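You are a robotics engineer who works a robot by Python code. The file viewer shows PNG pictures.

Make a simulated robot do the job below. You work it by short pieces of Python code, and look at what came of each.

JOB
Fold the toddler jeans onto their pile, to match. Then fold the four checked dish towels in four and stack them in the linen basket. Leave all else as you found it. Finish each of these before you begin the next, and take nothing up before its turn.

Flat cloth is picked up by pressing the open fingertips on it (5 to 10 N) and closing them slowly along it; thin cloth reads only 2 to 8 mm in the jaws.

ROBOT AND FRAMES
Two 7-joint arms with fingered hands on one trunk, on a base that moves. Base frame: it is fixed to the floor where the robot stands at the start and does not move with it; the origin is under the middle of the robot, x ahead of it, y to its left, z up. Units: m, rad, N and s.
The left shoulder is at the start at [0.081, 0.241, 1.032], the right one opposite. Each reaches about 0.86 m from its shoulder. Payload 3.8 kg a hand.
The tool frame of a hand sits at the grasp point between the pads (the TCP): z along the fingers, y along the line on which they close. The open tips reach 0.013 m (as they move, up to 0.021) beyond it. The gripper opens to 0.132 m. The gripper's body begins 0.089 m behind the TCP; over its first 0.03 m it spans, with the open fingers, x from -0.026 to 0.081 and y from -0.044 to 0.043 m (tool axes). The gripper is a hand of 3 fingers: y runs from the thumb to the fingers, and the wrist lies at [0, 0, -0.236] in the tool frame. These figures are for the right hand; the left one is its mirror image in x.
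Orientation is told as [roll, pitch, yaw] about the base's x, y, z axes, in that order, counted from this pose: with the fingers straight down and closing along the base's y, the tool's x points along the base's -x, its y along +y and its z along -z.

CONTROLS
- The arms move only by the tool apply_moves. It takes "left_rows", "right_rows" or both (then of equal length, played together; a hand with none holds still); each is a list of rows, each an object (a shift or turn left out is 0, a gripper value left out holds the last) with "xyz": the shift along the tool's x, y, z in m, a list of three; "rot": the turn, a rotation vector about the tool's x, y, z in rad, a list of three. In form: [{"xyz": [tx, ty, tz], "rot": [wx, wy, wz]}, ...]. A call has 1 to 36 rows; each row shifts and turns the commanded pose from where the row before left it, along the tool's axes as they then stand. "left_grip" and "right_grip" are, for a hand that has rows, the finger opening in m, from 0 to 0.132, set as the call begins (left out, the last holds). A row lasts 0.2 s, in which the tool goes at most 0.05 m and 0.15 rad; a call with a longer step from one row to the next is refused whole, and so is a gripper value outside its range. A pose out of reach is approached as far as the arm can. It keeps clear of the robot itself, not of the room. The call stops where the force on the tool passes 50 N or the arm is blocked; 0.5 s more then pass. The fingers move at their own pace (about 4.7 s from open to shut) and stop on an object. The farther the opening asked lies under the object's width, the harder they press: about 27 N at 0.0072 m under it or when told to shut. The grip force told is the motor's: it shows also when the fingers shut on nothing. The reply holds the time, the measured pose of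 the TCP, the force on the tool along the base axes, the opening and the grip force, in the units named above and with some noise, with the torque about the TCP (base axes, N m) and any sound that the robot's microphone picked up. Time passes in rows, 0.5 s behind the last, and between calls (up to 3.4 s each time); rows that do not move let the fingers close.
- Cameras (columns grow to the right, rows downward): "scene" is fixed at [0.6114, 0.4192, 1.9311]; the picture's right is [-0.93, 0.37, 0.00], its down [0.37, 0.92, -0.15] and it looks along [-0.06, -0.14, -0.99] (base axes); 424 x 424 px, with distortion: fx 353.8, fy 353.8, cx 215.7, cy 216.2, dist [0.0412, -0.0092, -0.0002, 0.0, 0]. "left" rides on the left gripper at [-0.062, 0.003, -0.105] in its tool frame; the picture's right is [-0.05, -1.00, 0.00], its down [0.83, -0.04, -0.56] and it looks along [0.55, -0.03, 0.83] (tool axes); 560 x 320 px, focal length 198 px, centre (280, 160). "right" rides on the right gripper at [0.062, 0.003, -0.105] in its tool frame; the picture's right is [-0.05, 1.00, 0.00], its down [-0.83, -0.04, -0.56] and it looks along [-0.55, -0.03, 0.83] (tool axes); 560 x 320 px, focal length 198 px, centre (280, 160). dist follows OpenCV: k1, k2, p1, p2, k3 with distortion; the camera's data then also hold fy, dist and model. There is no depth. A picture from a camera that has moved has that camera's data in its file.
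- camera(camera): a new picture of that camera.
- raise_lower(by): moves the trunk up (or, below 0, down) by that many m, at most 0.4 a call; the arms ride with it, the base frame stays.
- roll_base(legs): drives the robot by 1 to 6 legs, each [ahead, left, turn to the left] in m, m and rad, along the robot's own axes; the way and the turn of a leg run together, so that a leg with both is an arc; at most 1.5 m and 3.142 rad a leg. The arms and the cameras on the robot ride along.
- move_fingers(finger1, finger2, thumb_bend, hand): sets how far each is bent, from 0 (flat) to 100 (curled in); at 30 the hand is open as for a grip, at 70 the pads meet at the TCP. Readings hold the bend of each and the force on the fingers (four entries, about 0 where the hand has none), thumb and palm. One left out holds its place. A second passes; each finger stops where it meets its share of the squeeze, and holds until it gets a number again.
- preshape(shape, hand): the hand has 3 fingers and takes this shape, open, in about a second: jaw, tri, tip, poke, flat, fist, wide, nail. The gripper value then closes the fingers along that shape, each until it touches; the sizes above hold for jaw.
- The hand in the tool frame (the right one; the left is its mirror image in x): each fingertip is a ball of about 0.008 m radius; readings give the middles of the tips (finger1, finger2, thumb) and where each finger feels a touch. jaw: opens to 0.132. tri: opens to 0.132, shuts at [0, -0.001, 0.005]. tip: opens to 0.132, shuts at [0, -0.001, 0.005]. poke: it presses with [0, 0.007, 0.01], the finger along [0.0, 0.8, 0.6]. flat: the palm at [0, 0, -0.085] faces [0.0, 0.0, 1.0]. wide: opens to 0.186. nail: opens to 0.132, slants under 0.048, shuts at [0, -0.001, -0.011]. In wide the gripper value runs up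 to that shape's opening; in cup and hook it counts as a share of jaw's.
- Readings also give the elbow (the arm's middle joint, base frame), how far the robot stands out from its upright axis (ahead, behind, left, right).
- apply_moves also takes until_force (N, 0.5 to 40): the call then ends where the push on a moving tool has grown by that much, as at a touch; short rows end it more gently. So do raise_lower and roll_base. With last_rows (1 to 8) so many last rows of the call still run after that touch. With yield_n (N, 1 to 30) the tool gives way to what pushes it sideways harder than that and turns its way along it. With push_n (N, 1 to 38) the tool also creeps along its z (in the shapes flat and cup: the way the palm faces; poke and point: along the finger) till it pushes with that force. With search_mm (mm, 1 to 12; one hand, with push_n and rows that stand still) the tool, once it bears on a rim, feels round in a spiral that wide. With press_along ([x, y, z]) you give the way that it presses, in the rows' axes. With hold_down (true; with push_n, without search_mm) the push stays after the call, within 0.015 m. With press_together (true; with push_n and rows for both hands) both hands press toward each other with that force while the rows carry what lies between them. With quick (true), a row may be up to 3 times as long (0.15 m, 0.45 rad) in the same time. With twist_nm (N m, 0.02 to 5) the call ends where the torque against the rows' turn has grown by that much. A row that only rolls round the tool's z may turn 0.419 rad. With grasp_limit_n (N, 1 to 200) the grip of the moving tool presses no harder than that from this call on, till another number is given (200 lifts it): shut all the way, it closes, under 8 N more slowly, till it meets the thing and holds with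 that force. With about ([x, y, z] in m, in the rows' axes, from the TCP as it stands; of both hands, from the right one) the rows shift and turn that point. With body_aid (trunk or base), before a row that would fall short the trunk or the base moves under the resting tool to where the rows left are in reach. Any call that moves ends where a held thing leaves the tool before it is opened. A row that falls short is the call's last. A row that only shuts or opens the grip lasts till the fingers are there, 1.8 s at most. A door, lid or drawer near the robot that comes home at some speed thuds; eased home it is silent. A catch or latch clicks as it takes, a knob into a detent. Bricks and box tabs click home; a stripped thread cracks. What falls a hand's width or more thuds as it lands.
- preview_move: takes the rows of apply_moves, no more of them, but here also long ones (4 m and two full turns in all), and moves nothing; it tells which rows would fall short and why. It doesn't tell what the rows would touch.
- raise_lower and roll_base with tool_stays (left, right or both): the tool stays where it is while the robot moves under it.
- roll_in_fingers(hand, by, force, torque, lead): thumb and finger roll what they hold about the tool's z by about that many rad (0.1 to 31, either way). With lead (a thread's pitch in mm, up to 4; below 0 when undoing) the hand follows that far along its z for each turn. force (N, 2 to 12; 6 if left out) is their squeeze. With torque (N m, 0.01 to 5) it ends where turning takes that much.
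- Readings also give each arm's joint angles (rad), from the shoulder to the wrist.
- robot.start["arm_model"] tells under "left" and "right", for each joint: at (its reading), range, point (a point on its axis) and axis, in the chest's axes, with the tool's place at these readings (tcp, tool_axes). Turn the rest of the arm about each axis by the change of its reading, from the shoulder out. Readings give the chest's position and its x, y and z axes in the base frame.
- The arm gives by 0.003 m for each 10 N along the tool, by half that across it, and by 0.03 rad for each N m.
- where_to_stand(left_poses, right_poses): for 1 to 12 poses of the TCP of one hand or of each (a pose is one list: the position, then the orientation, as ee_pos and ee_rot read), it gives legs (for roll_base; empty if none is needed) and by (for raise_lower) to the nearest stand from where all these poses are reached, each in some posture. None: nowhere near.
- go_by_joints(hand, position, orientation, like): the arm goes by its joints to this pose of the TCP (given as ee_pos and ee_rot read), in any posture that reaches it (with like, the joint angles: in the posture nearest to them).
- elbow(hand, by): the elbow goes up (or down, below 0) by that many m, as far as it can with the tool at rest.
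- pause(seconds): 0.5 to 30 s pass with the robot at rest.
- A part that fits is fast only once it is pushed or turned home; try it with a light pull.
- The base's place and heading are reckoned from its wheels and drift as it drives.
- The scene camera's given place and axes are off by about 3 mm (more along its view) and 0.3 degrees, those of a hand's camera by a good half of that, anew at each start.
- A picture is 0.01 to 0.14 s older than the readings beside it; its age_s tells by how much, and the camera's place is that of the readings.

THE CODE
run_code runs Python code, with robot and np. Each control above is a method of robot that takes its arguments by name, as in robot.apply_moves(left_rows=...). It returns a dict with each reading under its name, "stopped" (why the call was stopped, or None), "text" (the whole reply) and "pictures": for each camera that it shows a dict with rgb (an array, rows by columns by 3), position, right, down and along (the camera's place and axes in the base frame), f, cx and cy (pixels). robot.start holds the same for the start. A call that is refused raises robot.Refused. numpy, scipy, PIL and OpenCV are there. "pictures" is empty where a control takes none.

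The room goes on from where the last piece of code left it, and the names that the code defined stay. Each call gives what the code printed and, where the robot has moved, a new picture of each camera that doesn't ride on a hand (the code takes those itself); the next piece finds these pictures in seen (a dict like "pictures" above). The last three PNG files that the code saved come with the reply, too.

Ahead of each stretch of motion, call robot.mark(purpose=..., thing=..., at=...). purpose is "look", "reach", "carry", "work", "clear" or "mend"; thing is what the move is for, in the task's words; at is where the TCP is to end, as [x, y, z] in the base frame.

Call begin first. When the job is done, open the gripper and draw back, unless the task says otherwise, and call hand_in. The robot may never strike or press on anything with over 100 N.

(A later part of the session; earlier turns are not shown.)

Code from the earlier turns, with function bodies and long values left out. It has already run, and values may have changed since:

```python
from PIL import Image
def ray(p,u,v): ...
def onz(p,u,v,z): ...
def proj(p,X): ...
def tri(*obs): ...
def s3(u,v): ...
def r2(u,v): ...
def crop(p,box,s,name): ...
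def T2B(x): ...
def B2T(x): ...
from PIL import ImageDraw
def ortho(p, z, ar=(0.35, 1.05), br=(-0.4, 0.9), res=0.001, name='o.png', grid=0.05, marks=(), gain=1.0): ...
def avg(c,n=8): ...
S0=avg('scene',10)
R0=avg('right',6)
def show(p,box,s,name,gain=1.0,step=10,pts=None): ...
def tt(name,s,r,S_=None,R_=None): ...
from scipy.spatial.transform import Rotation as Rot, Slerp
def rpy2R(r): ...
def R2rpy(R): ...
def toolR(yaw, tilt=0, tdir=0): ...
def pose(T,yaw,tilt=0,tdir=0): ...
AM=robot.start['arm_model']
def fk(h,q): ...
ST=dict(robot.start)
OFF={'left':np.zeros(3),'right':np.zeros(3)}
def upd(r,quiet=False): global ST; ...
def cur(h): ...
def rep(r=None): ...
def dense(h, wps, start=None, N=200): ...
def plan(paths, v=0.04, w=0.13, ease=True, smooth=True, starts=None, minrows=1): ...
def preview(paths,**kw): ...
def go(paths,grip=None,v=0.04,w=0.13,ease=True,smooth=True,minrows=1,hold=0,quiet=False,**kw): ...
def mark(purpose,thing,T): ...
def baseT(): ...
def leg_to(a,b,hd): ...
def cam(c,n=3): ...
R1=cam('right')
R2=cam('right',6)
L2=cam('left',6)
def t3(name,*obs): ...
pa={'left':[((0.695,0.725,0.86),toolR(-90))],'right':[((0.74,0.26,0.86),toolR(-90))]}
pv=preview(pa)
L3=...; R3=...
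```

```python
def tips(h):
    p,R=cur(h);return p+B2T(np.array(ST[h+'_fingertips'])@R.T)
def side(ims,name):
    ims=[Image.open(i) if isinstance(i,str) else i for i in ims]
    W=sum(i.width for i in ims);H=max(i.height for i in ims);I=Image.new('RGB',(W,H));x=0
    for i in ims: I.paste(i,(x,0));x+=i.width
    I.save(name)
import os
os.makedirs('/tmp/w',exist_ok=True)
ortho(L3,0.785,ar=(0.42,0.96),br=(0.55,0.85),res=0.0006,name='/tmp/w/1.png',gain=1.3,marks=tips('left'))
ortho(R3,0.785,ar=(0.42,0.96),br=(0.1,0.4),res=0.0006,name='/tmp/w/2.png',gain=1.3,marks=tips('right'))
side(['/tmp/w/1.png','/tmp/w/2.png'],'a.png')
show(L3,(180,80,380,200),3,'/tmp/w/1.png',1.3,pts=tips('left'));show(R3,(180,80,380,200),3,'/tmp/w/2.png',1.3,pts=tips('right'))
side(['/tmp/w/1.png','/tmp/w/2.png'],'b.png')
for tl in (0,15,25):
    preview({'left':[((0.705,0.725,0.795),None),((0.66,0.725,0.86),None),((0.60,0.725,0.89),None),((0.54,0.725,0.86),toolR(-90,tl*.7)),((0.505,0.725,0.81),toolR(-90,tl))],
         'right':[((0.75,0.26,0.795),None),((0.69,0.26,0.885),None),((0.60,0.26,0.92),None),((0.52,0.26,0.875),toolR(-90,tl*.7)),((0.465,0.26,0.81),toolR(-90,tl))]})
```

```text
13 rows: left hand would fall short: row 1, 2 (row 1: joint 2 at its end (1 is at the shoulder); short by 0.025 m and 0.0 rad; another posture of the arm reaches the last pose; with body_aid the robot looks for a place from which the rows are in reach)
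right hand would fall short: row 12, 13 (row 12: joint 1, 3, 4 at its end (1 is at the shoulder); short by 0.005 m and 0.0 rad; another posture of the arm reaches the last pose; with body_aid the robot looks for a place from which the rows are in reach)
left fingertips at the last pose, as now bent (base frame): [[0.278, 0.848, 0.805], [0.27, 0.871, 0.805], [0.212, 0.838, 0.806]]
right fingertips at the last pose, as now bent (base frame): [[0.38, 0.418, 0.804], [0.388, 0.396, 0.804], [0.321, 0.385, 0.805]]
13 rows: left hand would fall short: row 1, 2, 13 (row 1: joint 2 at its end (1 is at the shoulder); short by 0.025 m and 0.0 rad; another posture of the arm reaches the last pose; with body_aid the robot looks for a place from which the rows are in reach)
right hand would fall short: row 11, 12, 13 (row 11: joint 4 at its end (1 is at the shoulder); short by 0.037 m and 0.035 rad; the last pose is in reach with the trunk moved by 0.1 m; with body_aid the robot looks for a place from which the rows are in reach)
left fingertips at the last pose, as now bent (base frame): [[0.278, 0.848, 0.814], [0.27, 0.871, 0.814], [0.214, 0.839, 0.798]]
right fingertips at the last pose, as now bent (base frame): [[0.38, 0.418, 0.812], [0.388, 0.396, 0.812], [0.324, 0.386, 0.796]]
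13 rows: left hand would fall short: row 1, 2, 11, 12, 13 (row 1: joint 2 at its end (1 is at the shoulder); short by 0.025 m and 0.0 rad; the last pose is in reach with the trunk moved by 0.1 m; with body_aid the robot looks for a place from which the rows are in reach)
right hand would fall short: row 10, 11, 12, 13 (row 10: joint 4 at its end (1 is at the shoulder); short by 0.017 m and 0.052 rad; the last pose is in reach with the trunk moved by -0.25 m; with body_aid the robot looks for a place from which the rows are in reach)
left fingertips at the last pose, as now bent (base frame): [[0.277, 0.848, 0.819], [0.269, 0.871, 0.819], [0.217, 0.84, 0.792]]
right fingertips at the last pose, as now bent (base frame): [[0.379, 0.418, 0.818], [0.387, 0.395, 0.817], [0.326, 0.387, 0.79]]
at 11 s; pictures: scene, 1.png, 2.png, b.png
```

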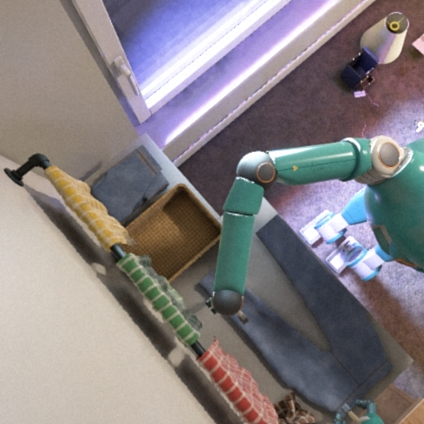

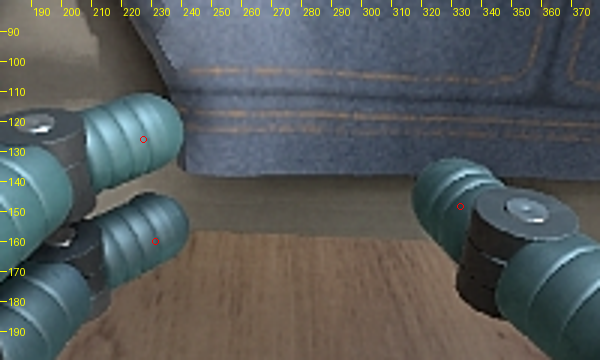

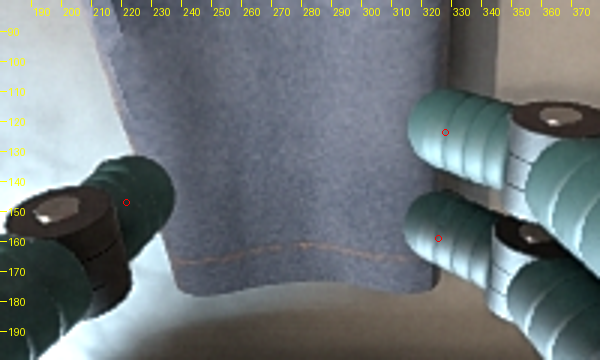

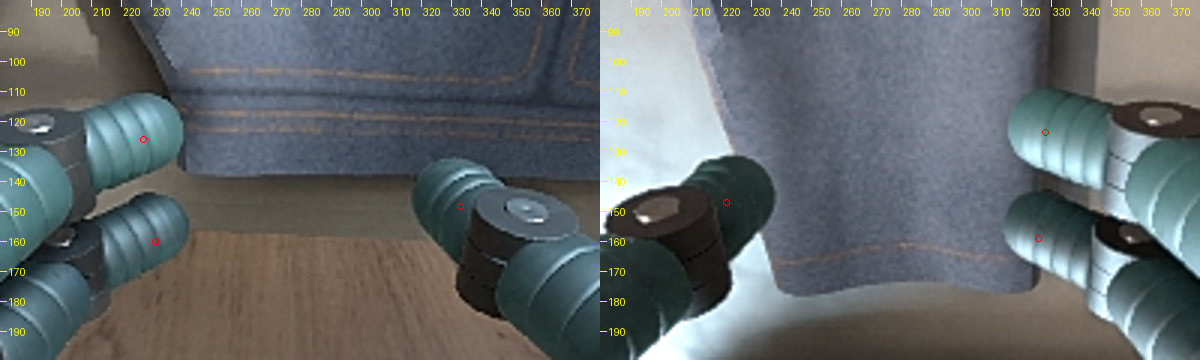

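```python
from scipy.optimize import least_squares
def chest(): return np.array(ST['chest axes']).T,np.array(ST['chest position'])
def fkT(h,q,ch=None):
    C,c0=ch or chest();p,R,pts=fk(h,q);return B2T(C@p+c0),C@R,B2T(pts@C.T+c0)
def ik(h,T,R,q0,ch=None,reg=0.003,margin=0.02,qref=None):
    rg=np.array(AM[h]['range']);lo=rg[:,0]+margin;hi=rg[:,1]-margin;q0=np.clip(q0,lo+1e-4,hi-1e-4);qr=q0 if qref is None else np.array(qref)
    def f(q):
        p,Rq,_=fkT(h,q,ch);return np.r_[p-np.array(T),0.3*Rot.from_matrix(Rq.T@R).as_rotvec(),reg*(q-qr)]
    s=least_squares(f,q0,bounds=(lo,hi));return s.x,np.linalg.norm(s.fun[:6])
ql=np.array(ST['left_joint angles']);qr=np.array(ST['right_joint angles'])
print(fkT('left',ql)[0],fkT('right',qr)[0],fkT('left',qr)[0],B2T(ST['chest position']))
print(fkT('left',qr)[1]-fkT('right',qr)[1])
rng=np.random.default_rng(0)
tgt=(0.69,0.725,0.87)
sols=[]
for i in range(40):
    rg=np.array(AM['left']['range']);q,e=ik('left',tgt,toolR(-90),rng.uniform(rg[:,0],rg[:,1]),reg=0.0003)
    if e<0.002: sols.append(q)
for q in sorted(sols,key=lambda q:q[0]):
    path=[fkT('left',ql+(q-ql)*t) for t in np.linspace(0,1,21)];X=np.array([p[0] for p in path]);E=np.array([p[2][3] for p in path])
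    print(q.round(2),'elbow',E[-1].round(2),'min',X.min(0).round(2),'max',X.max(0).round(2))
```

```text
[0.6938 0.7264 0.8599] [0.7398 0.2599 0.8595] [0.7407 0.7035 0.8594] [0.1884 0.4826 1.0432]
[[ 0.0015  0.0005 -0.0004]
 [ 0.0005 -0.0015  0.0006]
 [ 0.0007 -0.0002  0.0001]]
[-0.96  2.55  1.57  1.49  1.83 -1.48  0.75] elbow [0.45 0.91 1.12] min [0.69 0.52 0.86] max [0.9  0.73 1.08]
[-0.96  2.55  1.57  1.49  1.83 -1.48  0.75] elbow [0.45 0.91 1.12] min [0.69 0.52 0.86] max [0.9  0.73 1.08]
[-0.96  2.55  1.57  1.49 -1.32  1.48 -2.39] elbow [0.45 0.91 1.12] min [0.69 0.73 0.86] max [0.69 0.73 0.87]
[-0.96  2.55  1.57  1.49  1.83 -1.48  0.75] elbow [0.45 0.91 1.12] min [0.69 0.52 0.86] max [0.9  0.73 1.08]
[-0.96  2.55  1.57  1.49 -1.31  1.48 -2.39] elbow [0.45 0.91 1.12] min [0.69 0.73 0.86] max [0.69 0.73 0.87]
[ 1.56  1.06 -0.59  1.67  1.4  -1.99  0.86] elbow [0.49 0.91 0.99] min [0.69 0.71 0.86] max [0.81 1.11 1.25]
[ 1.56  1.06 -0.59  1.67  1.4  -1.99  0.86] elbow [0.49 0.91 0.99] min [0.69 0.71 0.86] max [0.81 1.11 1.25]
[ 1.56  1.06 -0.59  1.67  1.4  -1.99  0.86] elbow [0.49 0.91 0.99] min [0.69 0.71 0.86] max [0.81 1.11 1.25]
[ 1.56  1.06 -0.59  1.67 -1.74  1.99 -2.29] elbow [0.49 0.91 0.99] min [0.6  0.72 0.84] max [0.7  1.04 0.99]
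[ 1.72  1.19 -0.88  1.67  1.56 -1.8   0.87] elbow [0.48 0.93 1.04] min [0.69 0.71 0.86] max [0.83 1.07 1.23]
[ 1.72  1.19 -0.88  1.67 -1.58  1.8  -2.27] elbow [0.48 0.93 1.04] min [0.61 0.73 0.85] max [0.7  1.03 0.99]
[ 1.86  1.25 -1.11  1.68  1.66 -1.68  0.87] elbow [0.48 0.93 1.07] min [0.69 0.71 0.86] max [0.84 1.04 1.21]
[ 2.02 -0.29  1.34  1.68  1.76  1.99  2.25] elbow [0.49 0.53 0.99] min [0.19 0.73 0.8 ] max [0.69 1.08 1.28]
[ 2.02 -0.29  1.34  1.68  1.76  1.99  2.25] elbow [0.49 0.53 0.99] min [0.19 0.73 0.8 ] max [0.69 1.08 1.28]
[ 2.02 -0.29  1.34  1.68 -1.38 -1.99 -0.89] elbow [0.49 0.53 0.99] min [0.28 0.73 0.78] max [0.78 1.36 1.47]
[ 2.07  1.29 -1.42  1.68  1.77 -1.53  0.85] elbow [0.47 0.93 1.11] min [0.69 0.72 0.86] max [0.85 1.02 1.19]
[ 2.28  1.29 -1.71  1.68 -1.27  1.4  -2.32] elbow [0.47 0.92 1.15] min [0.63 0.73 0.84] max [0.7  1.01 0.98]
[ 2.44 -0.26  1.95  1.68 -1.71 -1.57 -0.9 ] elbow [0.48 0.51 1.1 ] min [0.14 0.73 0.74] max [0.77 1.37 1.54]
[ 2.46  1.26 -1.98  1.68  1.97 -1.28  0.77] elbow [0.46 0.91 1.18] min [0.69 0.72 0.86] max [0.87 0.98 1.15]
[ 2.54 -0.22  2.1   1.68  1.35  1.47  2.26] elbow [0.48 0.51 1.13] min [0.1  0.73 0.77] max [0.7  1.08 1.38]
[2.8  0.02 2.55 1.67 1.   1.13 2.41] elbow [0.47 0.56 1.22] min [0.02 0.72 0.74] max [0.71 1.1  1.44]
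[2.8  0.02 2.55 1.67 1.   1.13 2.41] elbow [0.47 0.56 1.22] min [0.02 0.72 0.74] max [0.71 1.1  1.44]
[2.8  0.02 2.55 1.67 1.   1.13 2.41] elbow [0.47 0.56 1.22] min [0.02 0.72 0.74] max [0.71 1.1  1.44]
[ 2.8   0.02  2.55  1.67 -2.14 -1.13 -0.73] elbow [0.47 0.56 1.22] min [0.01 0.73 0.69] max [0.77 1.35 1.59]
at 11 s; pictures: none, as the robot has not moved
```

View /workdir/runs/start0/a.png

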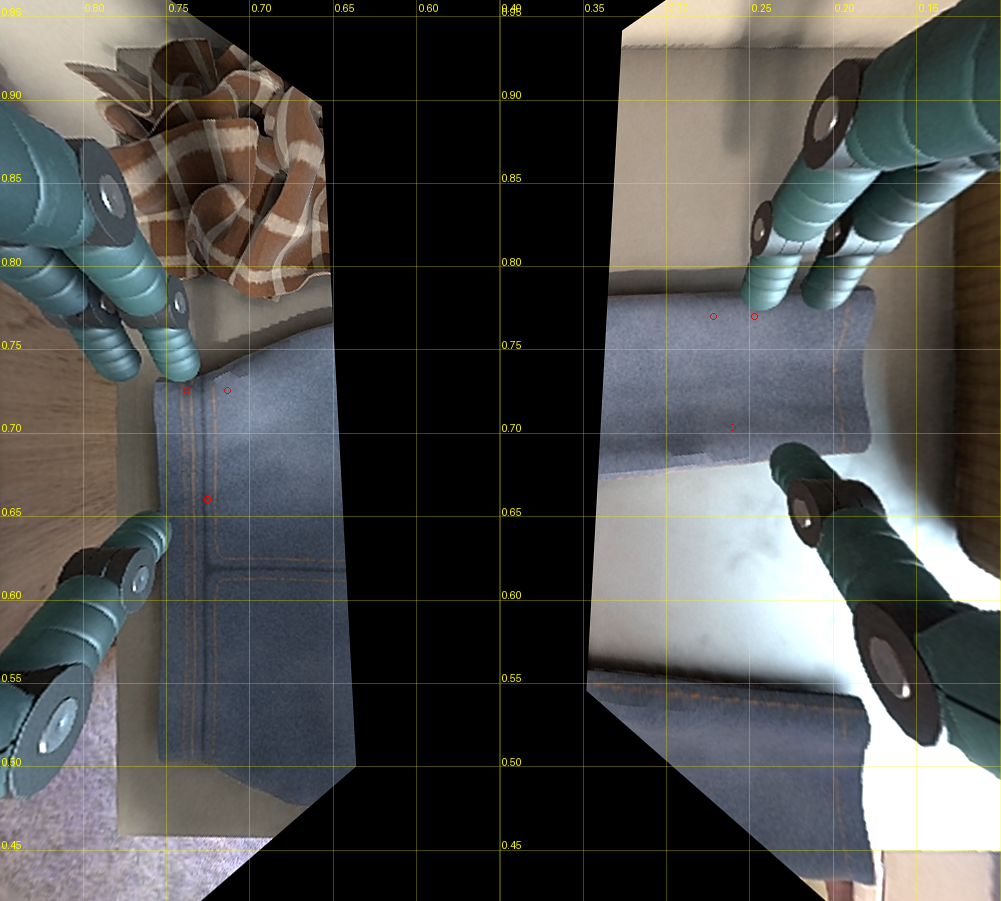

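```python
def shifted(da,db,dz=0,dh=0):
    C,c0=chest();x,y,_=ST['robot x, y, heading'];Rz=Rot.from_euler('z',dh,degrees=True).as_matrix();o=np.array([x,y,0])
    return Rz@C,Rz@(c0-o)+o+T2B([da,db,dz])
def feas(h,wps,ch=None,q0=None,verbose=False,margin=0.03):
    q=np.array(q0 if q0 is not None else ST[h+'_joint angles']);es=[]
    for p,R in wps:
        q,e=ik(h,np.array(p)-OFF[h],R,q,ch,reg=0.001,margin=margin);es.append(e)
        if verbose: print('   ',np.round(p,3),q.round(2),round(e,4),fkT(h,q,ch)[2][3].round(2))
    return round(max(es),4),q
OFF['left']=np.array([-0.006,0.015,0]);OFF['right']=np.array([-0.006,0.015,0])
def arcs(tl):
    Lw=[((0.70,0.735,0.80),toolR(-90)),((0.66,0.735,0.86),toolR(-90)),((0.60,0.735,0.89),toolR(-90)),((0.54,0.735,0.86),toolR(-90,tl*.7)),((0.505,0.735,0.81),toolR(-90,tl))]
    Rw=[((0.745,0.26,0.80),toolR(-90)),((0.69,0.26,0.885),toolR(-90)),((0.60,0.26,0.92),toolR(-90)),((0.52,0.26,0.875),toolR(-90,tl*.7)),((0.46,0.26,0.81),toolR(-90,tl))]
    return Lw,Rw
for da,db in [(0,0),(0,-0.05),(0,-0.1),(-0.03,-0.1),(-0.03,-0.15),(-0.05,-0.15),(-0.05,-0.2)]:
    ch=shifted(da,db)
    print(da,db,[(feas('left',arcs(tl)[0],ch)[0],feas('right',arcs(tl)[1],ch)[0]) for tl in (0,10,20)])
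```

```text
0 0 [(np.float64(0.0236), np.float64(0.0156)), (np.float64(0.0236), np.float64(0.048)), (np.float64(0.0236), np.float64(0.0801))]
0 -0.05 [(np.float64(0.0018), np.float64(0.0121)), (np.float64(0.0018), np.float64(0.0436)), (np.float64(0.014), np.float64(0.0744))]
0 -0.1 [(np.float64(0.0), np.float64(0.0008)), (np.float64(0.0), np.float64(0.0303)), (np.float64(0.0021), np.float64(0.0578))]
-0.03 -0.1 [(np.float64(0.0069), np.float64(0.0)), (np.float64(0.0069), np.float64(0.0086)), (np.float64(0.0069), np.float64(0.0369))]
-0.03 -0.15 [(np.float64(0.0), np.float64(0.0)), (np.float64(0.0), np.float64(0.0)), (np.float64(0.0), np.float64(0.0156))]
-0.05 -0.15 [(np.float64(0.0126), np.float64(0.0)), (np.float64(0.0126), np.float64(0.0)), (np.float64(0.0126), np.float64(0.0026))]
-0.05 -0.2 [(np.float64(0.0163), np.float64(0.0)), (np.float64(0.0163), np.float64(0.0)), (np.float64(0.0163), np.float64(0.0))]
at 11 s; pictures: none, as the robot has not moved
```

```python
mark('reach','toddler jeans',(0.745,0.27,0.86))
r=upd(robot.roll_base(legs=[[-0.03,-0.145,0.0]],tool_stays='both'));print(baseT())
def ortho_im(p,z,ar,br,res=0.0006,grid=0.05,marks=(),gain=1.3):
    raw=ortho(p,z,ar,br,res,None,0,(),gain)
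    I=Image.fromarray(raw);D=ImageDraw.Draw(I,'RGBA')
    if grid:
        for a in np.arange(np.ceil(ar[0]/grid)*grid,ar[1],grid):
            y=(ar[1]-a)/res;D.line([(0,y),(I.width,y)],fill=(255,255,0,70));D.text((2,y-11),f'{a:.2f}',fill=(255,255,0,255))
        for b in np.arange(np.ceil(br[0]/grid)*grid,br[1],grid):
            x=(br[1]-b)/res;D.line([(x,0),(x,I.height)],fill=(255,255,0,70));D.text((x+2,2),f'{b:.2f}',fill=(255,255,0,255))
    for m in marks:
        x=(br[1]-m[1])/res;y=(ar[1]-m[0])/res;D.ellipse([x-4,y-4,x+4,y+4],outline=(255,0,0,255))
    return I
R3=cam('right',3);L3=cam('left',3)
side([ortho_im(L3,0.785,(0.42,0.96),(0.55,0.85),marks=tips('left')),ortho_im(R3,0.785,(0.42,0.96),(0.1,0.4),marks=tips('right'))],'a.png')
Lw,Rw=arcs(12);_=preview({'left':Lw,'right':Rw})
```

```text
t 11.5 stopped: None base [-0.0249, 0.503, 0.332]
  left [0.6874 0.7405 0.86  ] z [ 0. -0. -1.] y [1. 0. 0.] F [-0.2  0.4  0.2] gap 0.0484 gf 0.0 q [-0.97  2.56  1.55  1.47 -1.32  1.46 -2.41] elb [0.45 0.9  1.12]
  right [0.7341 0.2745 0.8599] z [-0.  0. -1.] y [ 1. -0. -0.] F [ 0.  -0.2  0.3] gap 0.0471 gf 0.0 q [ 2.3   1.12 -1.8   1.43  1.94 -1.36  0.71] elb [0.5  0.09 1.15]
(np.float64(0.14021736915952684), np.float64(0.4837024905724396), np.float64(0.00038744212107738596))
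13 rows: left hand would fall short: row 1, 2 (row 1: joint 2 at its end (1 is at the shoulder); short by 0.022 m and 0.0 rad; another posture of the arm reaches the last pose; with body_aid the robot looks for a place from which the rows are in reach)
right hand would fall short: row 11, 12, 13 (row 11: joint 4 at its end (1 is at the shoulder); short by 0.028 m and 0.017 rad; the last pose is in reach with the trunk moved by 0.1 m; with body_aid the robot looks for a place from which the rows are in reach)
left fingertips at the last pose, as now bent (base frame): [[0.283, 0.847, 0.811], [0.276, 0.869, 0.812], [0.219, 0.837, 0.799]]
right fingertips at the last pose, as now bent (base frame): [[0.387, 0.405, 0.81], [0.395, 0.383, 0.81], [0.33, 0.373, 0.799]]
at 12 s; pictures: scene, a.png
```

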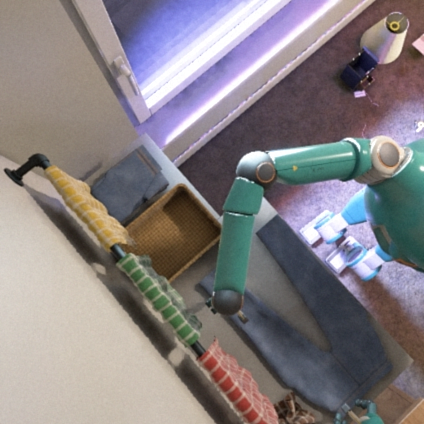

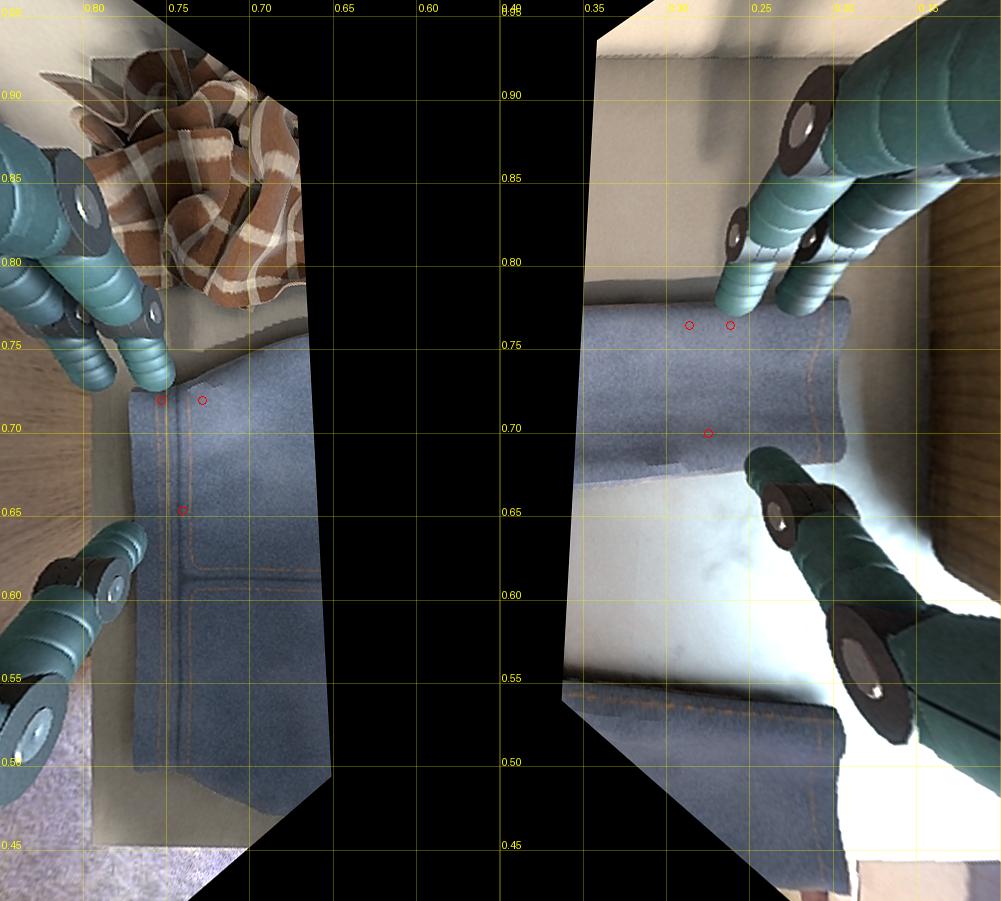

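```python
print(r['text'])
```

```text
time_s: 11.5
left_ee_pos: [0.4194, 0.9117, 0.86]
left_ee_rot: [0.0, -0.004, -1.239]
left_contact_force: [-0.3, 0.3, 0.2]
left_ft_torque: [-0.05, -0.06, 0.0]
left_finger_gap: 0.0484
left_finger_force: 0.0
left_shape: jaw
left_bend: [55.0, 55.0, 55.0]
left_finger forces: [0.0, 0.0, 0.0, 0.1, 0.1, 0.1]
left_fingertips: [[-0.0119, 0.0325, 0.0048], [0.0127, 0.0322, 0.005], [-0.0001, -0.0334, 0.0043]]
left_joint angles: [-0.972, 2.56, 1.553, 1.471, -1.316, 1.459, -2.407]
left_elbow: [0.1351, 1.0031, 1.121]
right_ee_pos: [0.6153, 0.4863, 0.8599]
right_ee_rot: [-0.002, 0.0, -1.241]
right_contact_force: [0.1, -0.2, 0.3]
right_ft_torque: [0.03, 0.02, 0.0]
right_finger_gap: 0.0471
right_finger_force: 0.0
right_shape: jaw
right_bend: [56.0, 56.0, 55.0]
right_finger forces: [0.0, 0.0, 0.0, 0.0, 0.0, 0.0]
right_fingertips: [[0.0116, 0.0307, 0.0049], [-0.0128, 0.0306, 0.0057], [0.0004, -0.0343, 0.0041]]
right_joint angles: [2.302, 1.117, -1.805, 1.426, 1.939, -1.36, 0.709]
right_elbow: [0.443, 0.2481, 1.1479]
trunk travel left (down, up): [-0.344, 0.138]
robot x, y, heading: [-0.0249, 0.503, 0.332]
stands out: [0.67, 0.28, 0.5, 0.47]
chest position: [0.0211, 0.5177, 1.0432]
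chest axes: [[0.823, 0.2817, -0.4933], [-0.3238, 0.9461, 0.0], [0.4668, 0.1597, 0.8698]]
cut short: leg 1
at 12 s; pictures: none, as the robot has not moved
```

```python
# the right hand would ride over the basket rim (z 0.857) at this height: try the sideways step with the tools staying first
mark('reach','toddler jeans',(0.745,0.27,0.86))
r=upd(robot.roll_base(legs=[[0.0,-0.08,0.0],[-0.025,-0.065,0.0]],tool_stays='both'));print(baseT(),r.get('cut short'))
```

```text
t 15.6 stopped: None base [0.0021, 0.3556, 0.331]
  left [0.6879 0.7415 0.8598] z [ 0. -0. -1.] y [1. 0. 0.] F [-0.1  0.  -0.1] gap 0.0484 gf 0.0 q [-1.02  2.43  1.51  1.21 -1.29  1.47 -2.82] elb [0.4  0.8  1.12]
  right [0.7349 0.2754 0.86  ] z [ 0.  0. -1.] y [ 1. -0.  0.] F [ 0.  -0.2  0.2] gap 0.0471 gf 0.1 q [ 2.31  0.73 -1.74  1.14  1.97 -1.4   0.83] elb [0.52 0.06 1.13]
(np.float64(0.11775762473372349), np.float64(0.33554271235875704), np.float64(-0.0006125578789226149)) None
at 16 s; pictures: scene
```

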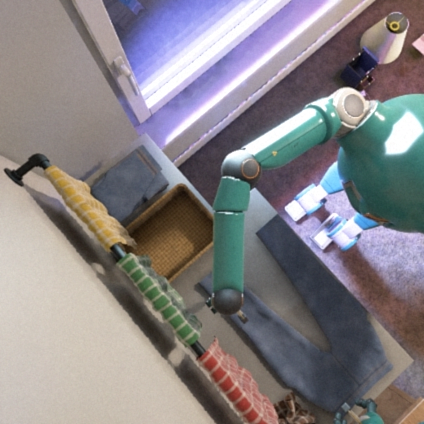

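```python
R3=cam('right',3);L3=cam('left',3)
side([ortho_im(L3,0.785,(0.42,0.96),(0.55,0.85),marks=tips('left')),ortho_im(R3,0.785,(0.42,0.96),(0.1,0.4),marks=tips('right'))],'a.png')
Lw,Rw=arcs(12);_=preview({'left':Lw,'right':Rw})
```

```text
13 rows: every row is in reach
left fingertips at the last pose, as now bent (base frame): [[0.283, 0.846, 0.812], [0.275, 0.869, 0.812], [0.219, 0.837, 0.799]]
right fingertips at the last pose, as now bent (base frame): [[0.387, 0.405, 0.81], [0.395, 0.382, 0.81], [0.33, 0.373, 0.799]]
at 16 s; pictures: scene, a.png
```

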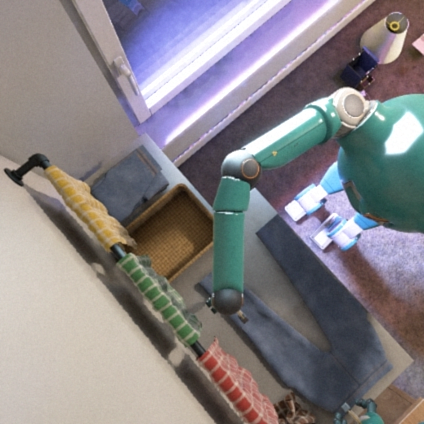

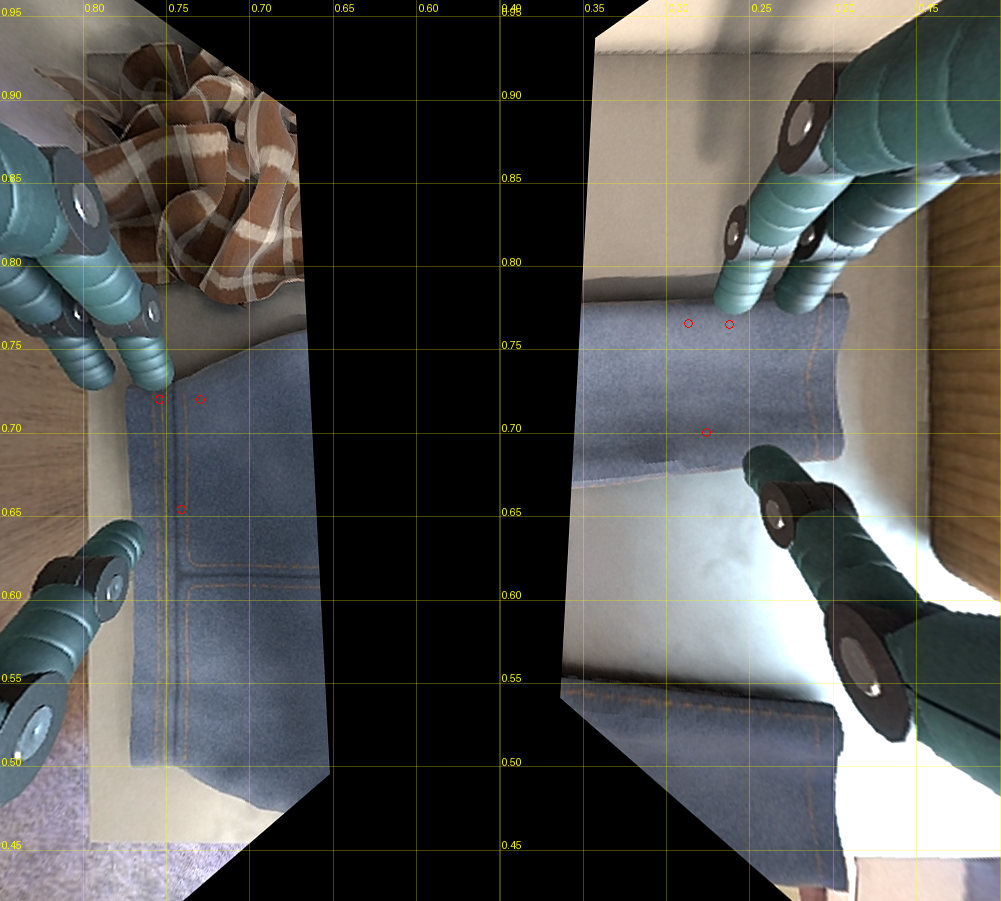

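```python
Z=[{'xyz':[0,0,0],'rot':[0,0,0]}]
def still(hs,n,grip=None,quiet=False,**kw):
    g={h+'_grip':x for h,x in (grip or {}).items()}
    return upd(robot.apply_moves(**{h+'_rows':Z*n for h in hs},**g,**kw),quiet)
mark('reach','toddler jeans',(0.745,0.265,0.79))
r=go({'left':[((0.699,0.732,0.803),toolR(-90))],'right':[((0.745,0.265,0.803),toolR(-90))]},v=0.025)
r=still(['left','right'],5,push_n=7)
print(r['text'])
def hands(name='a.png',n=2,gain=1.25):
    a=cam('left',n);b=cam('right',n)
    I=Image.new('RGB',(1120,1280))
    for i,p in enumerate((a,b)):
        I.paste(Image.fromarray(np.clip(p['rgb']*gain,0,255).astype(np.uint8)).resize((1120,640),Image.BICUBIC),(0,640*i))
    I.save(name);return a,b
La,Ra=hands()
```

```text
t 16.8 stopped: None base [0.0021, 0.3554, 0.331]
  left [0.6988 0.7315 0.8028] z [ 0.  0. -1.] y [ 1. -0. -0.] F [-0.2  0.1 -0.1] gap 0.0484 gf 0.0 q [-0.98  2.51  1.26  1.16 -1.17  1.29 -2.84] elb [0.42 0.78 1.11]
  right [0.7454 0.2643 0.8032] z [ 0. -0. -1.] y [ 1. -0.  0.] F [-0.1  0.1 -0.1] gap 0.0471 gf 0.1 q [ 2.21  0.7  -1.76  1.1   1.93 -1.32  0.8 ] elb [0.53 0.06 1.1 ]
t 18.3 stopped: None base [0.0021, 0.3554, 0.331]
  left [0.6991 0.7317 0.7965] z [ 0.  0. -1.] y [1. 0. 0.] F [0.7 0.8 6.4] gap 0.0476 gf 0.0 q [-1.    2.52  1.26  1.16 -1.17  1.27 -2.84] elb [0.42 0.78 1.11]
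  right [0.7447 0.2649 0.7964] z [ 0. -0. -1.] y [ 1. -0.  0.] F [-1.  -0.3  6.7] gap 0.0478 gf 0.2 q [ 2.2   0.7  -1.76  1.1   1.92 -1.31  0.8 ] elb [0.53 0.06 1.1 ]
time_s: 18.3
left_ee_pos: [0.4334, 0.9072, 0.7965]
left_ee_rot: [0.005, 0.0, -1.239]
left_contact_force: [0.4, 1.0, 6.4]
left_mean force: [0.19, 0.65, 3.37]
left_ft_torque: [-0.08, 0.09, 0.0]
left_finger_gap: 0.0476
left_finger_force: 0.0
left_shape: jaw
left_bend: [55.0, 55.0, 56.0]
left_finger forces: [0.0, 0.1, 0.1, 0.0, 0.0, 0.0]
left_fingertips: [[-0.0119, 0.0325, 0.0048], [0.0127, 0.0322, 0.005], [-0.0001, -0.0334, 0.0043]]
left_joint angles: [-0.997, 2.519, 1.258, 1.159, -1.169, 1.269, -2.845]
left_elbow: [0.1458, 0.8701, 1.1079]
right_ee_pos: [0.6284, 0.4807, 0.7964]
right_ee_rot: [0.004, 0.0, -1.241]
right_contact_force: [-0.8, -0.6, 6.7]
right_mean force: [-0.31, -0.39, 3.88]
right_ft_torque: [-0.04, 0.02, 0.0]
right_finger_gap: 0.0478
right_finger_force: 0.2
right_shape: jaw
right_bend: [56.0, 56.0, 55.0]
right_finger forces: [0.0, 0.1, 0.1, 0.0, 0.0, 0.0]
right_fingertips: [[0.012, 0.0323, 0.0051], [-0.0123, 0.0327, 0.0053], [0.0004, -0.0343, 0.0041]]
right_joint angles: [2.201, 0.702, -1.758, 1.1, 1.92, -1.314, 0.799]
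right_elbow: [0.479, 0.2301, 1.098]
left joints allow a turn about the tool's z of: [0.175, -5.76]
right joints allow a turn about the tool's z of: [2.269, -3.84]
trunk travel left (down, up): [-0.343, 0.139]
robot x, y, heading: [0.0021, 0.3554, 0.331]
stands out: [0.7, 0.28, 0.52, 0.35]
chest position: [0.0441, 0.3726, 1.0417]
chest axes: [[0.8223, 0.2818, -0.4944], [-0.324, 0.946, 0.0002], [0.4678, 0.16, 0.8692]]
at 18 s; pictures: scene, a.png
```

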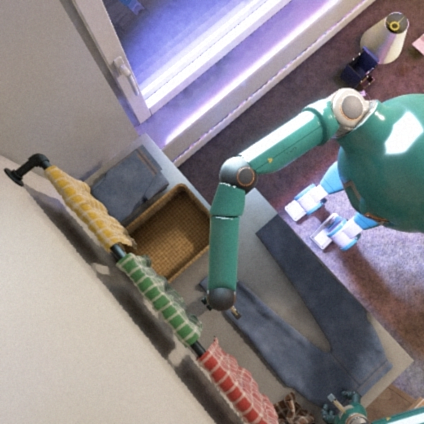

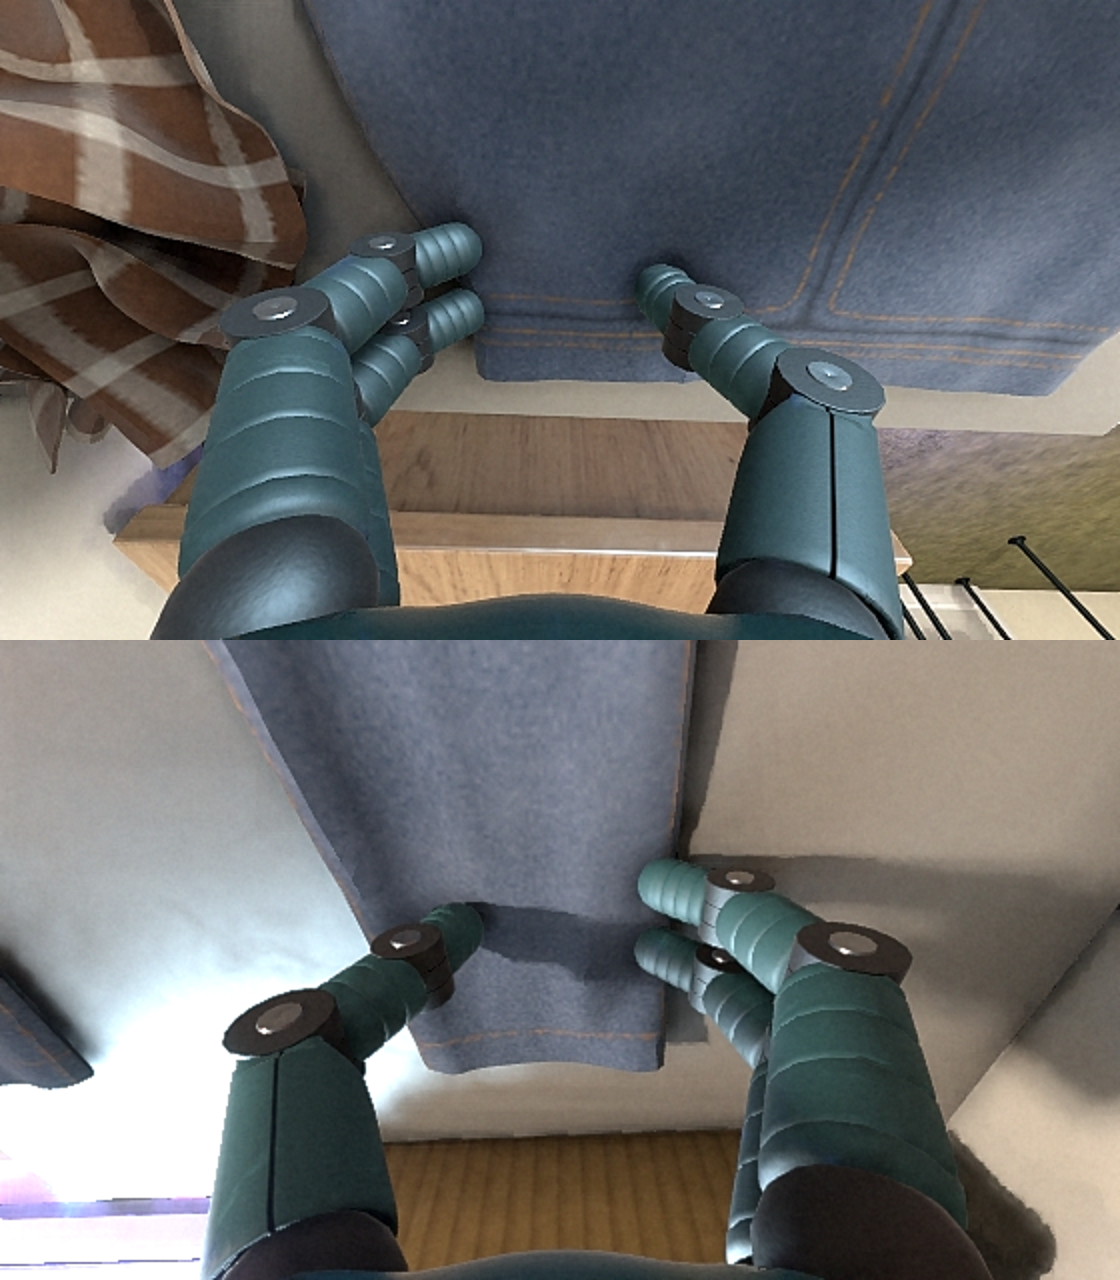

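```python
mark('work','toddler jeans',(0.745,0.265,0.797))
r=still(['left','right'],10,grip={'left':0.0,'right':0.0},push_n=7)
print(ST['left_finger forces'],ST['right_finger forces'],ST['left_fingertips'],ST['right_fingertips'])
La,Ra=hands()
```

```text
t 23.2 stopped: None base [0.0021, 0.3554, 0.331]
  left [0.6987 0.7294 0.7954] z [ 0. -0. -1.] y [ 1. -0.  0.] F [-0.1 -1.9  6.8] gap 0.0046 gf 26.7 q [-1.    2.52  1.25  1.16 -1.17  1.27 -2.84] elb [0.42 0.77 1.11]
  right [0.7444 0.2661 0.7967] z [ 0.  0. -1.] y [1. 0. 0.] F [0.1 2.  6.9] gap 0.0 gf 27.3 q [ 2.2   0.7  -1.75  1.1   1.92 -1.31  0.8 ] elb [0.53 0.06 1.1 ]
[0.0, 0.0, 0.0, 0.0, 0.1, 0.1] [0.1, 0.0, 0.0, 0.1, 0.0, 0.1] [[-0.0118, 0.0008, 0.0044], [0.0119, 0.0004, 0.0046], [-0.0002, -0.0157, 0.0032]] [[0.0118, 0.0045, 0.0056], [-0.0116, 0.0048, 0.0046], [0.0, -0.0101, 0.0037]]
at 23 s; pictures: scene, a.png
```

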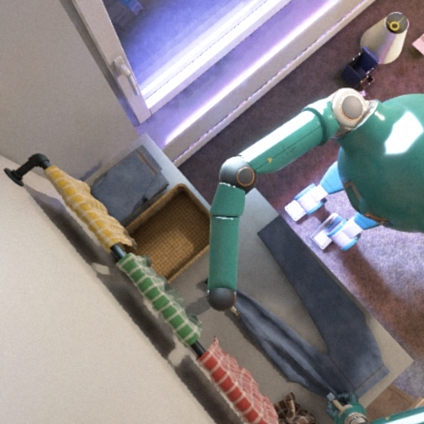

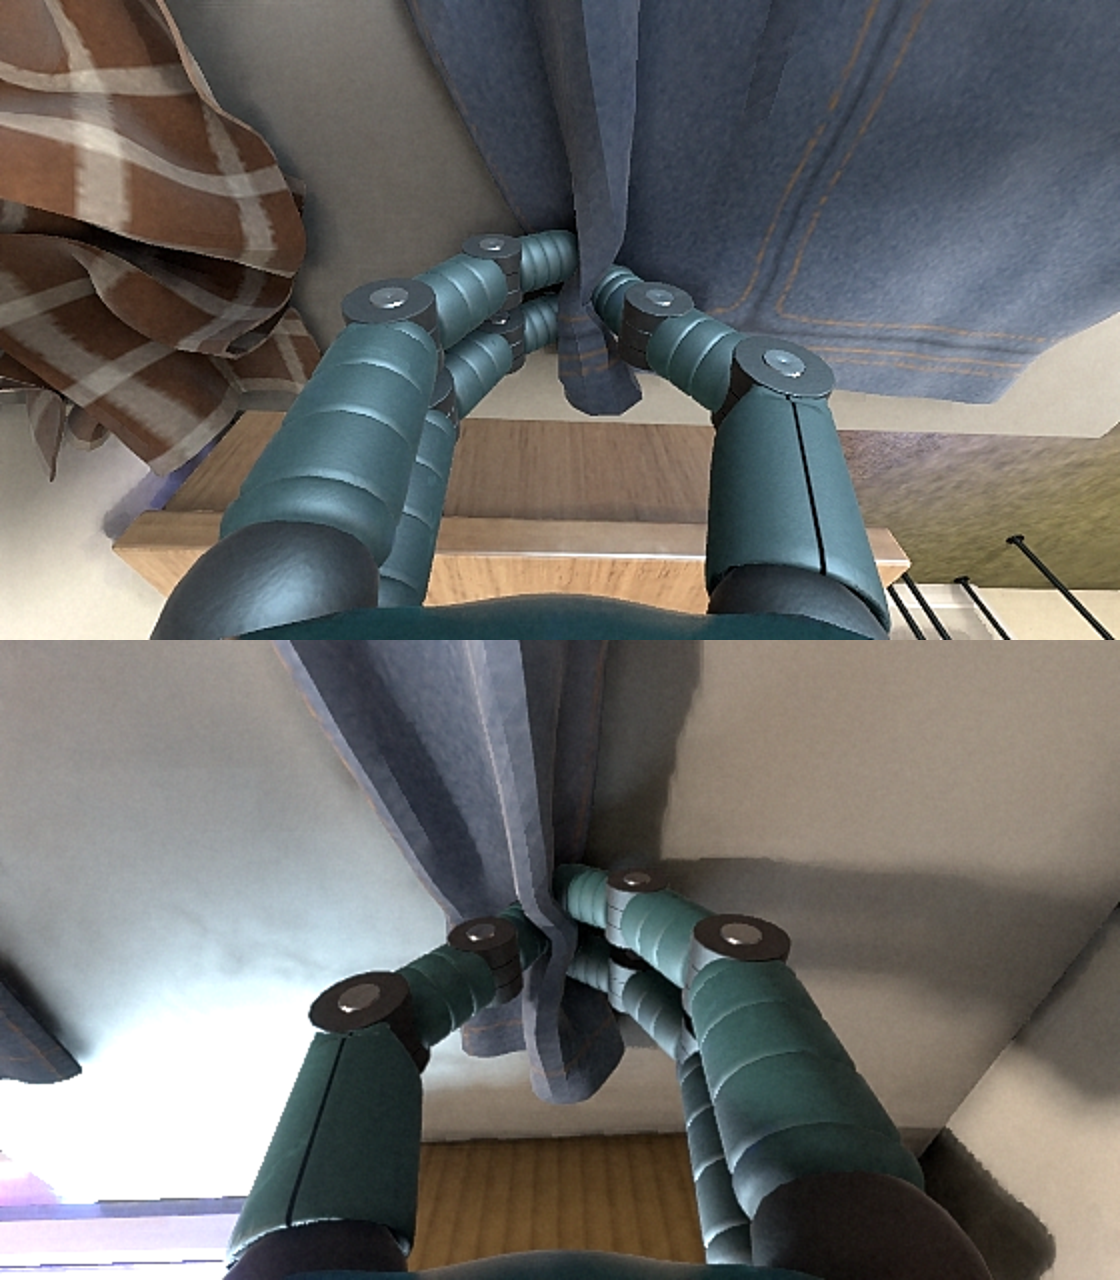

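```python
def scene(ar=(0.38,0.98),br=(0.05,0.85),z=0.79,res=0.0007,name='a.png',n=5,marks=(),gain=1.35):
    p=avg('scene',n);I=ortho_im(p,z,ar,br,res,marks=marks,gain=gain)
    if name: I.save(name)
    return p
S1=scene(marks=[cur('left')[0],cur('right')[0]])
```

```text
at 23 s; pictures: a.png
```

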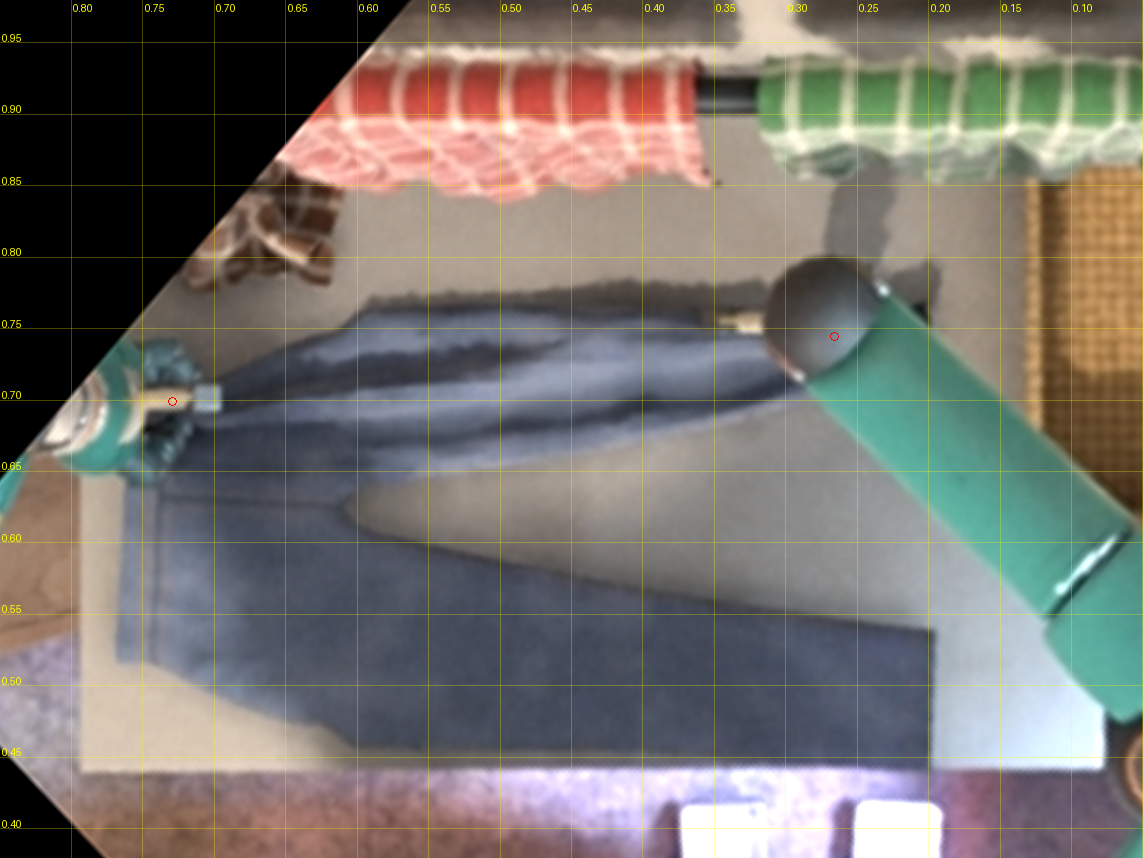

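```python
Lw=[((0.678,0.730,0.832),toolR(-90,3)),((0.635,0.730,0.856),toolR(-90,15)),((0.595,0.730,0.845),toolR(-90,28)),((0.568,0.730,0.825),toolR(-90,38))]
Rw=[((0.705,0.266,0.855),toolR(-90,3)),((0.635,0.266,0.885),toolR(-90,15)),((0.565,0.267,0.848),toolR(-90,28)),((0.505,0.268,0.826),toolR(-90,38))]
pv=preview({'left':Lw,'right':Rw},v=0.025,w=0.08)
print(feas('left',Lw,verbose=True),feas('right',Rw,verbose=True))
```

```text
14 rows: right hand would fall short: row 13, 14 (row 13: joint 4 at its end (1 is at the shoulder); short by 0.016 m and 0.052 rad; the last pose is in reach with the trunk moved by 0.05 m; with body_aid the robot looks for a place from which the rows are in reach)
left fingertips at the last pose, as now bent (base frame): [[0.316, 0.855, 0.818], [0.309, 0.878, 0.818], [0.299, 0.862, 0.809]]
right fingertips at the last pose, as now bent (base frame): [[0.404, 0.418, 0.821], [0.412, 0.396, 0.822], [0.397, 0.403, 0.813]]
    [0.678 0.73  0.832] [-0.9   2.39  1.26  1.36 -1.23  1.28 -2.75] 0.0 [0.39 0.8  1.13]
    [0.635 0.73  0.856] [-0.83  2.11  1.3   1.8  -1.46  1.15 -2.51] 0.0 [0.32 0.85 1.14]
    [0.595 0.73  0.845] [-0.85  1.89  1.26  2.15 -1.8   0.97 -2.27] 0.0 [0.25 0.88 1.13]
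    [0.568 0.73  0.825] [-0.88  1.76  1.12  2.35 -2.22  0.82 -2.  ] 0.0 [0.21 0.89 1.12]
    [0.705 0.266 0.855] [ 2.33  0.85 -1.75  1.4   1.9  -1.32  0.97] 0.0 [0.51 0.03 1.15]
    [0.635 0.266 0.885] [ 2.45  1.03 -1.74  1.93  1.66 -1.24  1.39] 0.0 [ 0.48 -0.02  1.18]
    [0.565 0.267 0.848] [ 2.39  1.03 -1.75  2.36  1.22 -1.3   1.92] 0.0 [ 0.48 -0.02  1.17]
    [0.505 0.268 0.826] [ 2.94  0.46 -2.34  2.48  1.   -0.92  2.71] 0.0277 [0.43 0.17 1.29]
(np.float64(0.0), array([-0.8764,  1.7578,  1.1207,  2.353 , -2.2208,  0.8226, -2.0008])) (np.float64(0.0277), array([ 2.9371,  0.4603, -2.3371,  2.4833,  1.001 , -0.9204,  2.7129]))
at 23 s; pictures: scene
```

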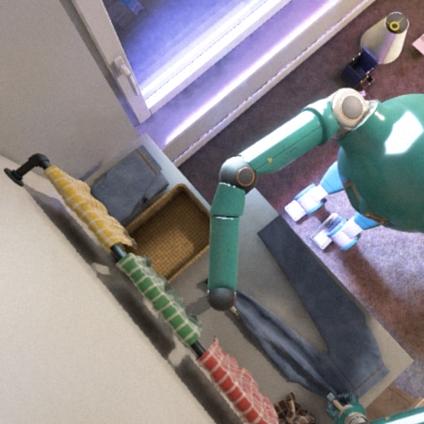

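```python
Rw=[((0.705,0.266,0.855),toolR(-90,3)),((0.635,0.266,0.885),toolR(-90,14)),((0.565,0.267,0.848),toolR(-90,24)),((0.508,0.268,0.826),toolR(-90,26))]
Lw[-1]=((0.568,0.730,0.825),toolR(-90,35))
pv=preview({'left':Lw,'right':Rw},v=0.025,w=0.08)
if 'every row' in pv['text']:
    mark('work','toddler jeans',Rw[-1][0])
    r=go({'left':Lw,'right':Rw},v=0.025,w=0.08)
    La,Ra=hands('b.png');S1=scene(marks=[cur('left')[0],cur('right')[0]])
```

```text
13 rows: every row is in reach
left fingertips at the last pose, as now bent (base frame): [[0.316, 0.855, 0.818], [0.309, 0.878, 0.818], [0.299, 0.861, 0.809]]
right fingertips at the last pose, as now bent (base frame): [[0.406, 0.419, 0.82], [0.415, 0.396, 0.82], [0.398, 0.403, 0.815]]
t 26.2 stopped: None base [0.0021, 0.3554, 0.331]
  left [0.5679 0.7304 0.8203] z [ 0.57 -0.01 -0.82] y [ 0.82 -0.    0.57] F [-0.2 -2.8 -0.5] gap 0.0043 gf 27.0 q [-0.82  1.77  1.09  2.32 -2.11  0.85 -2.08] elb [0.22 0.89 1.11]
  right [0.5081 0.2672 0.8224] z [ 0.43  0.01 -0.9 ] y [0.9  0.   0.43] F [ 0.4  3.1 -0.7] gap 0.0 gf 27.0 q [ 2.46  0.95 -1.86  2.51  1.17 -1.27  2.16] elb [0.49 0.   1.18]
at 26 s; pictures: scene, b.png, a.png
```

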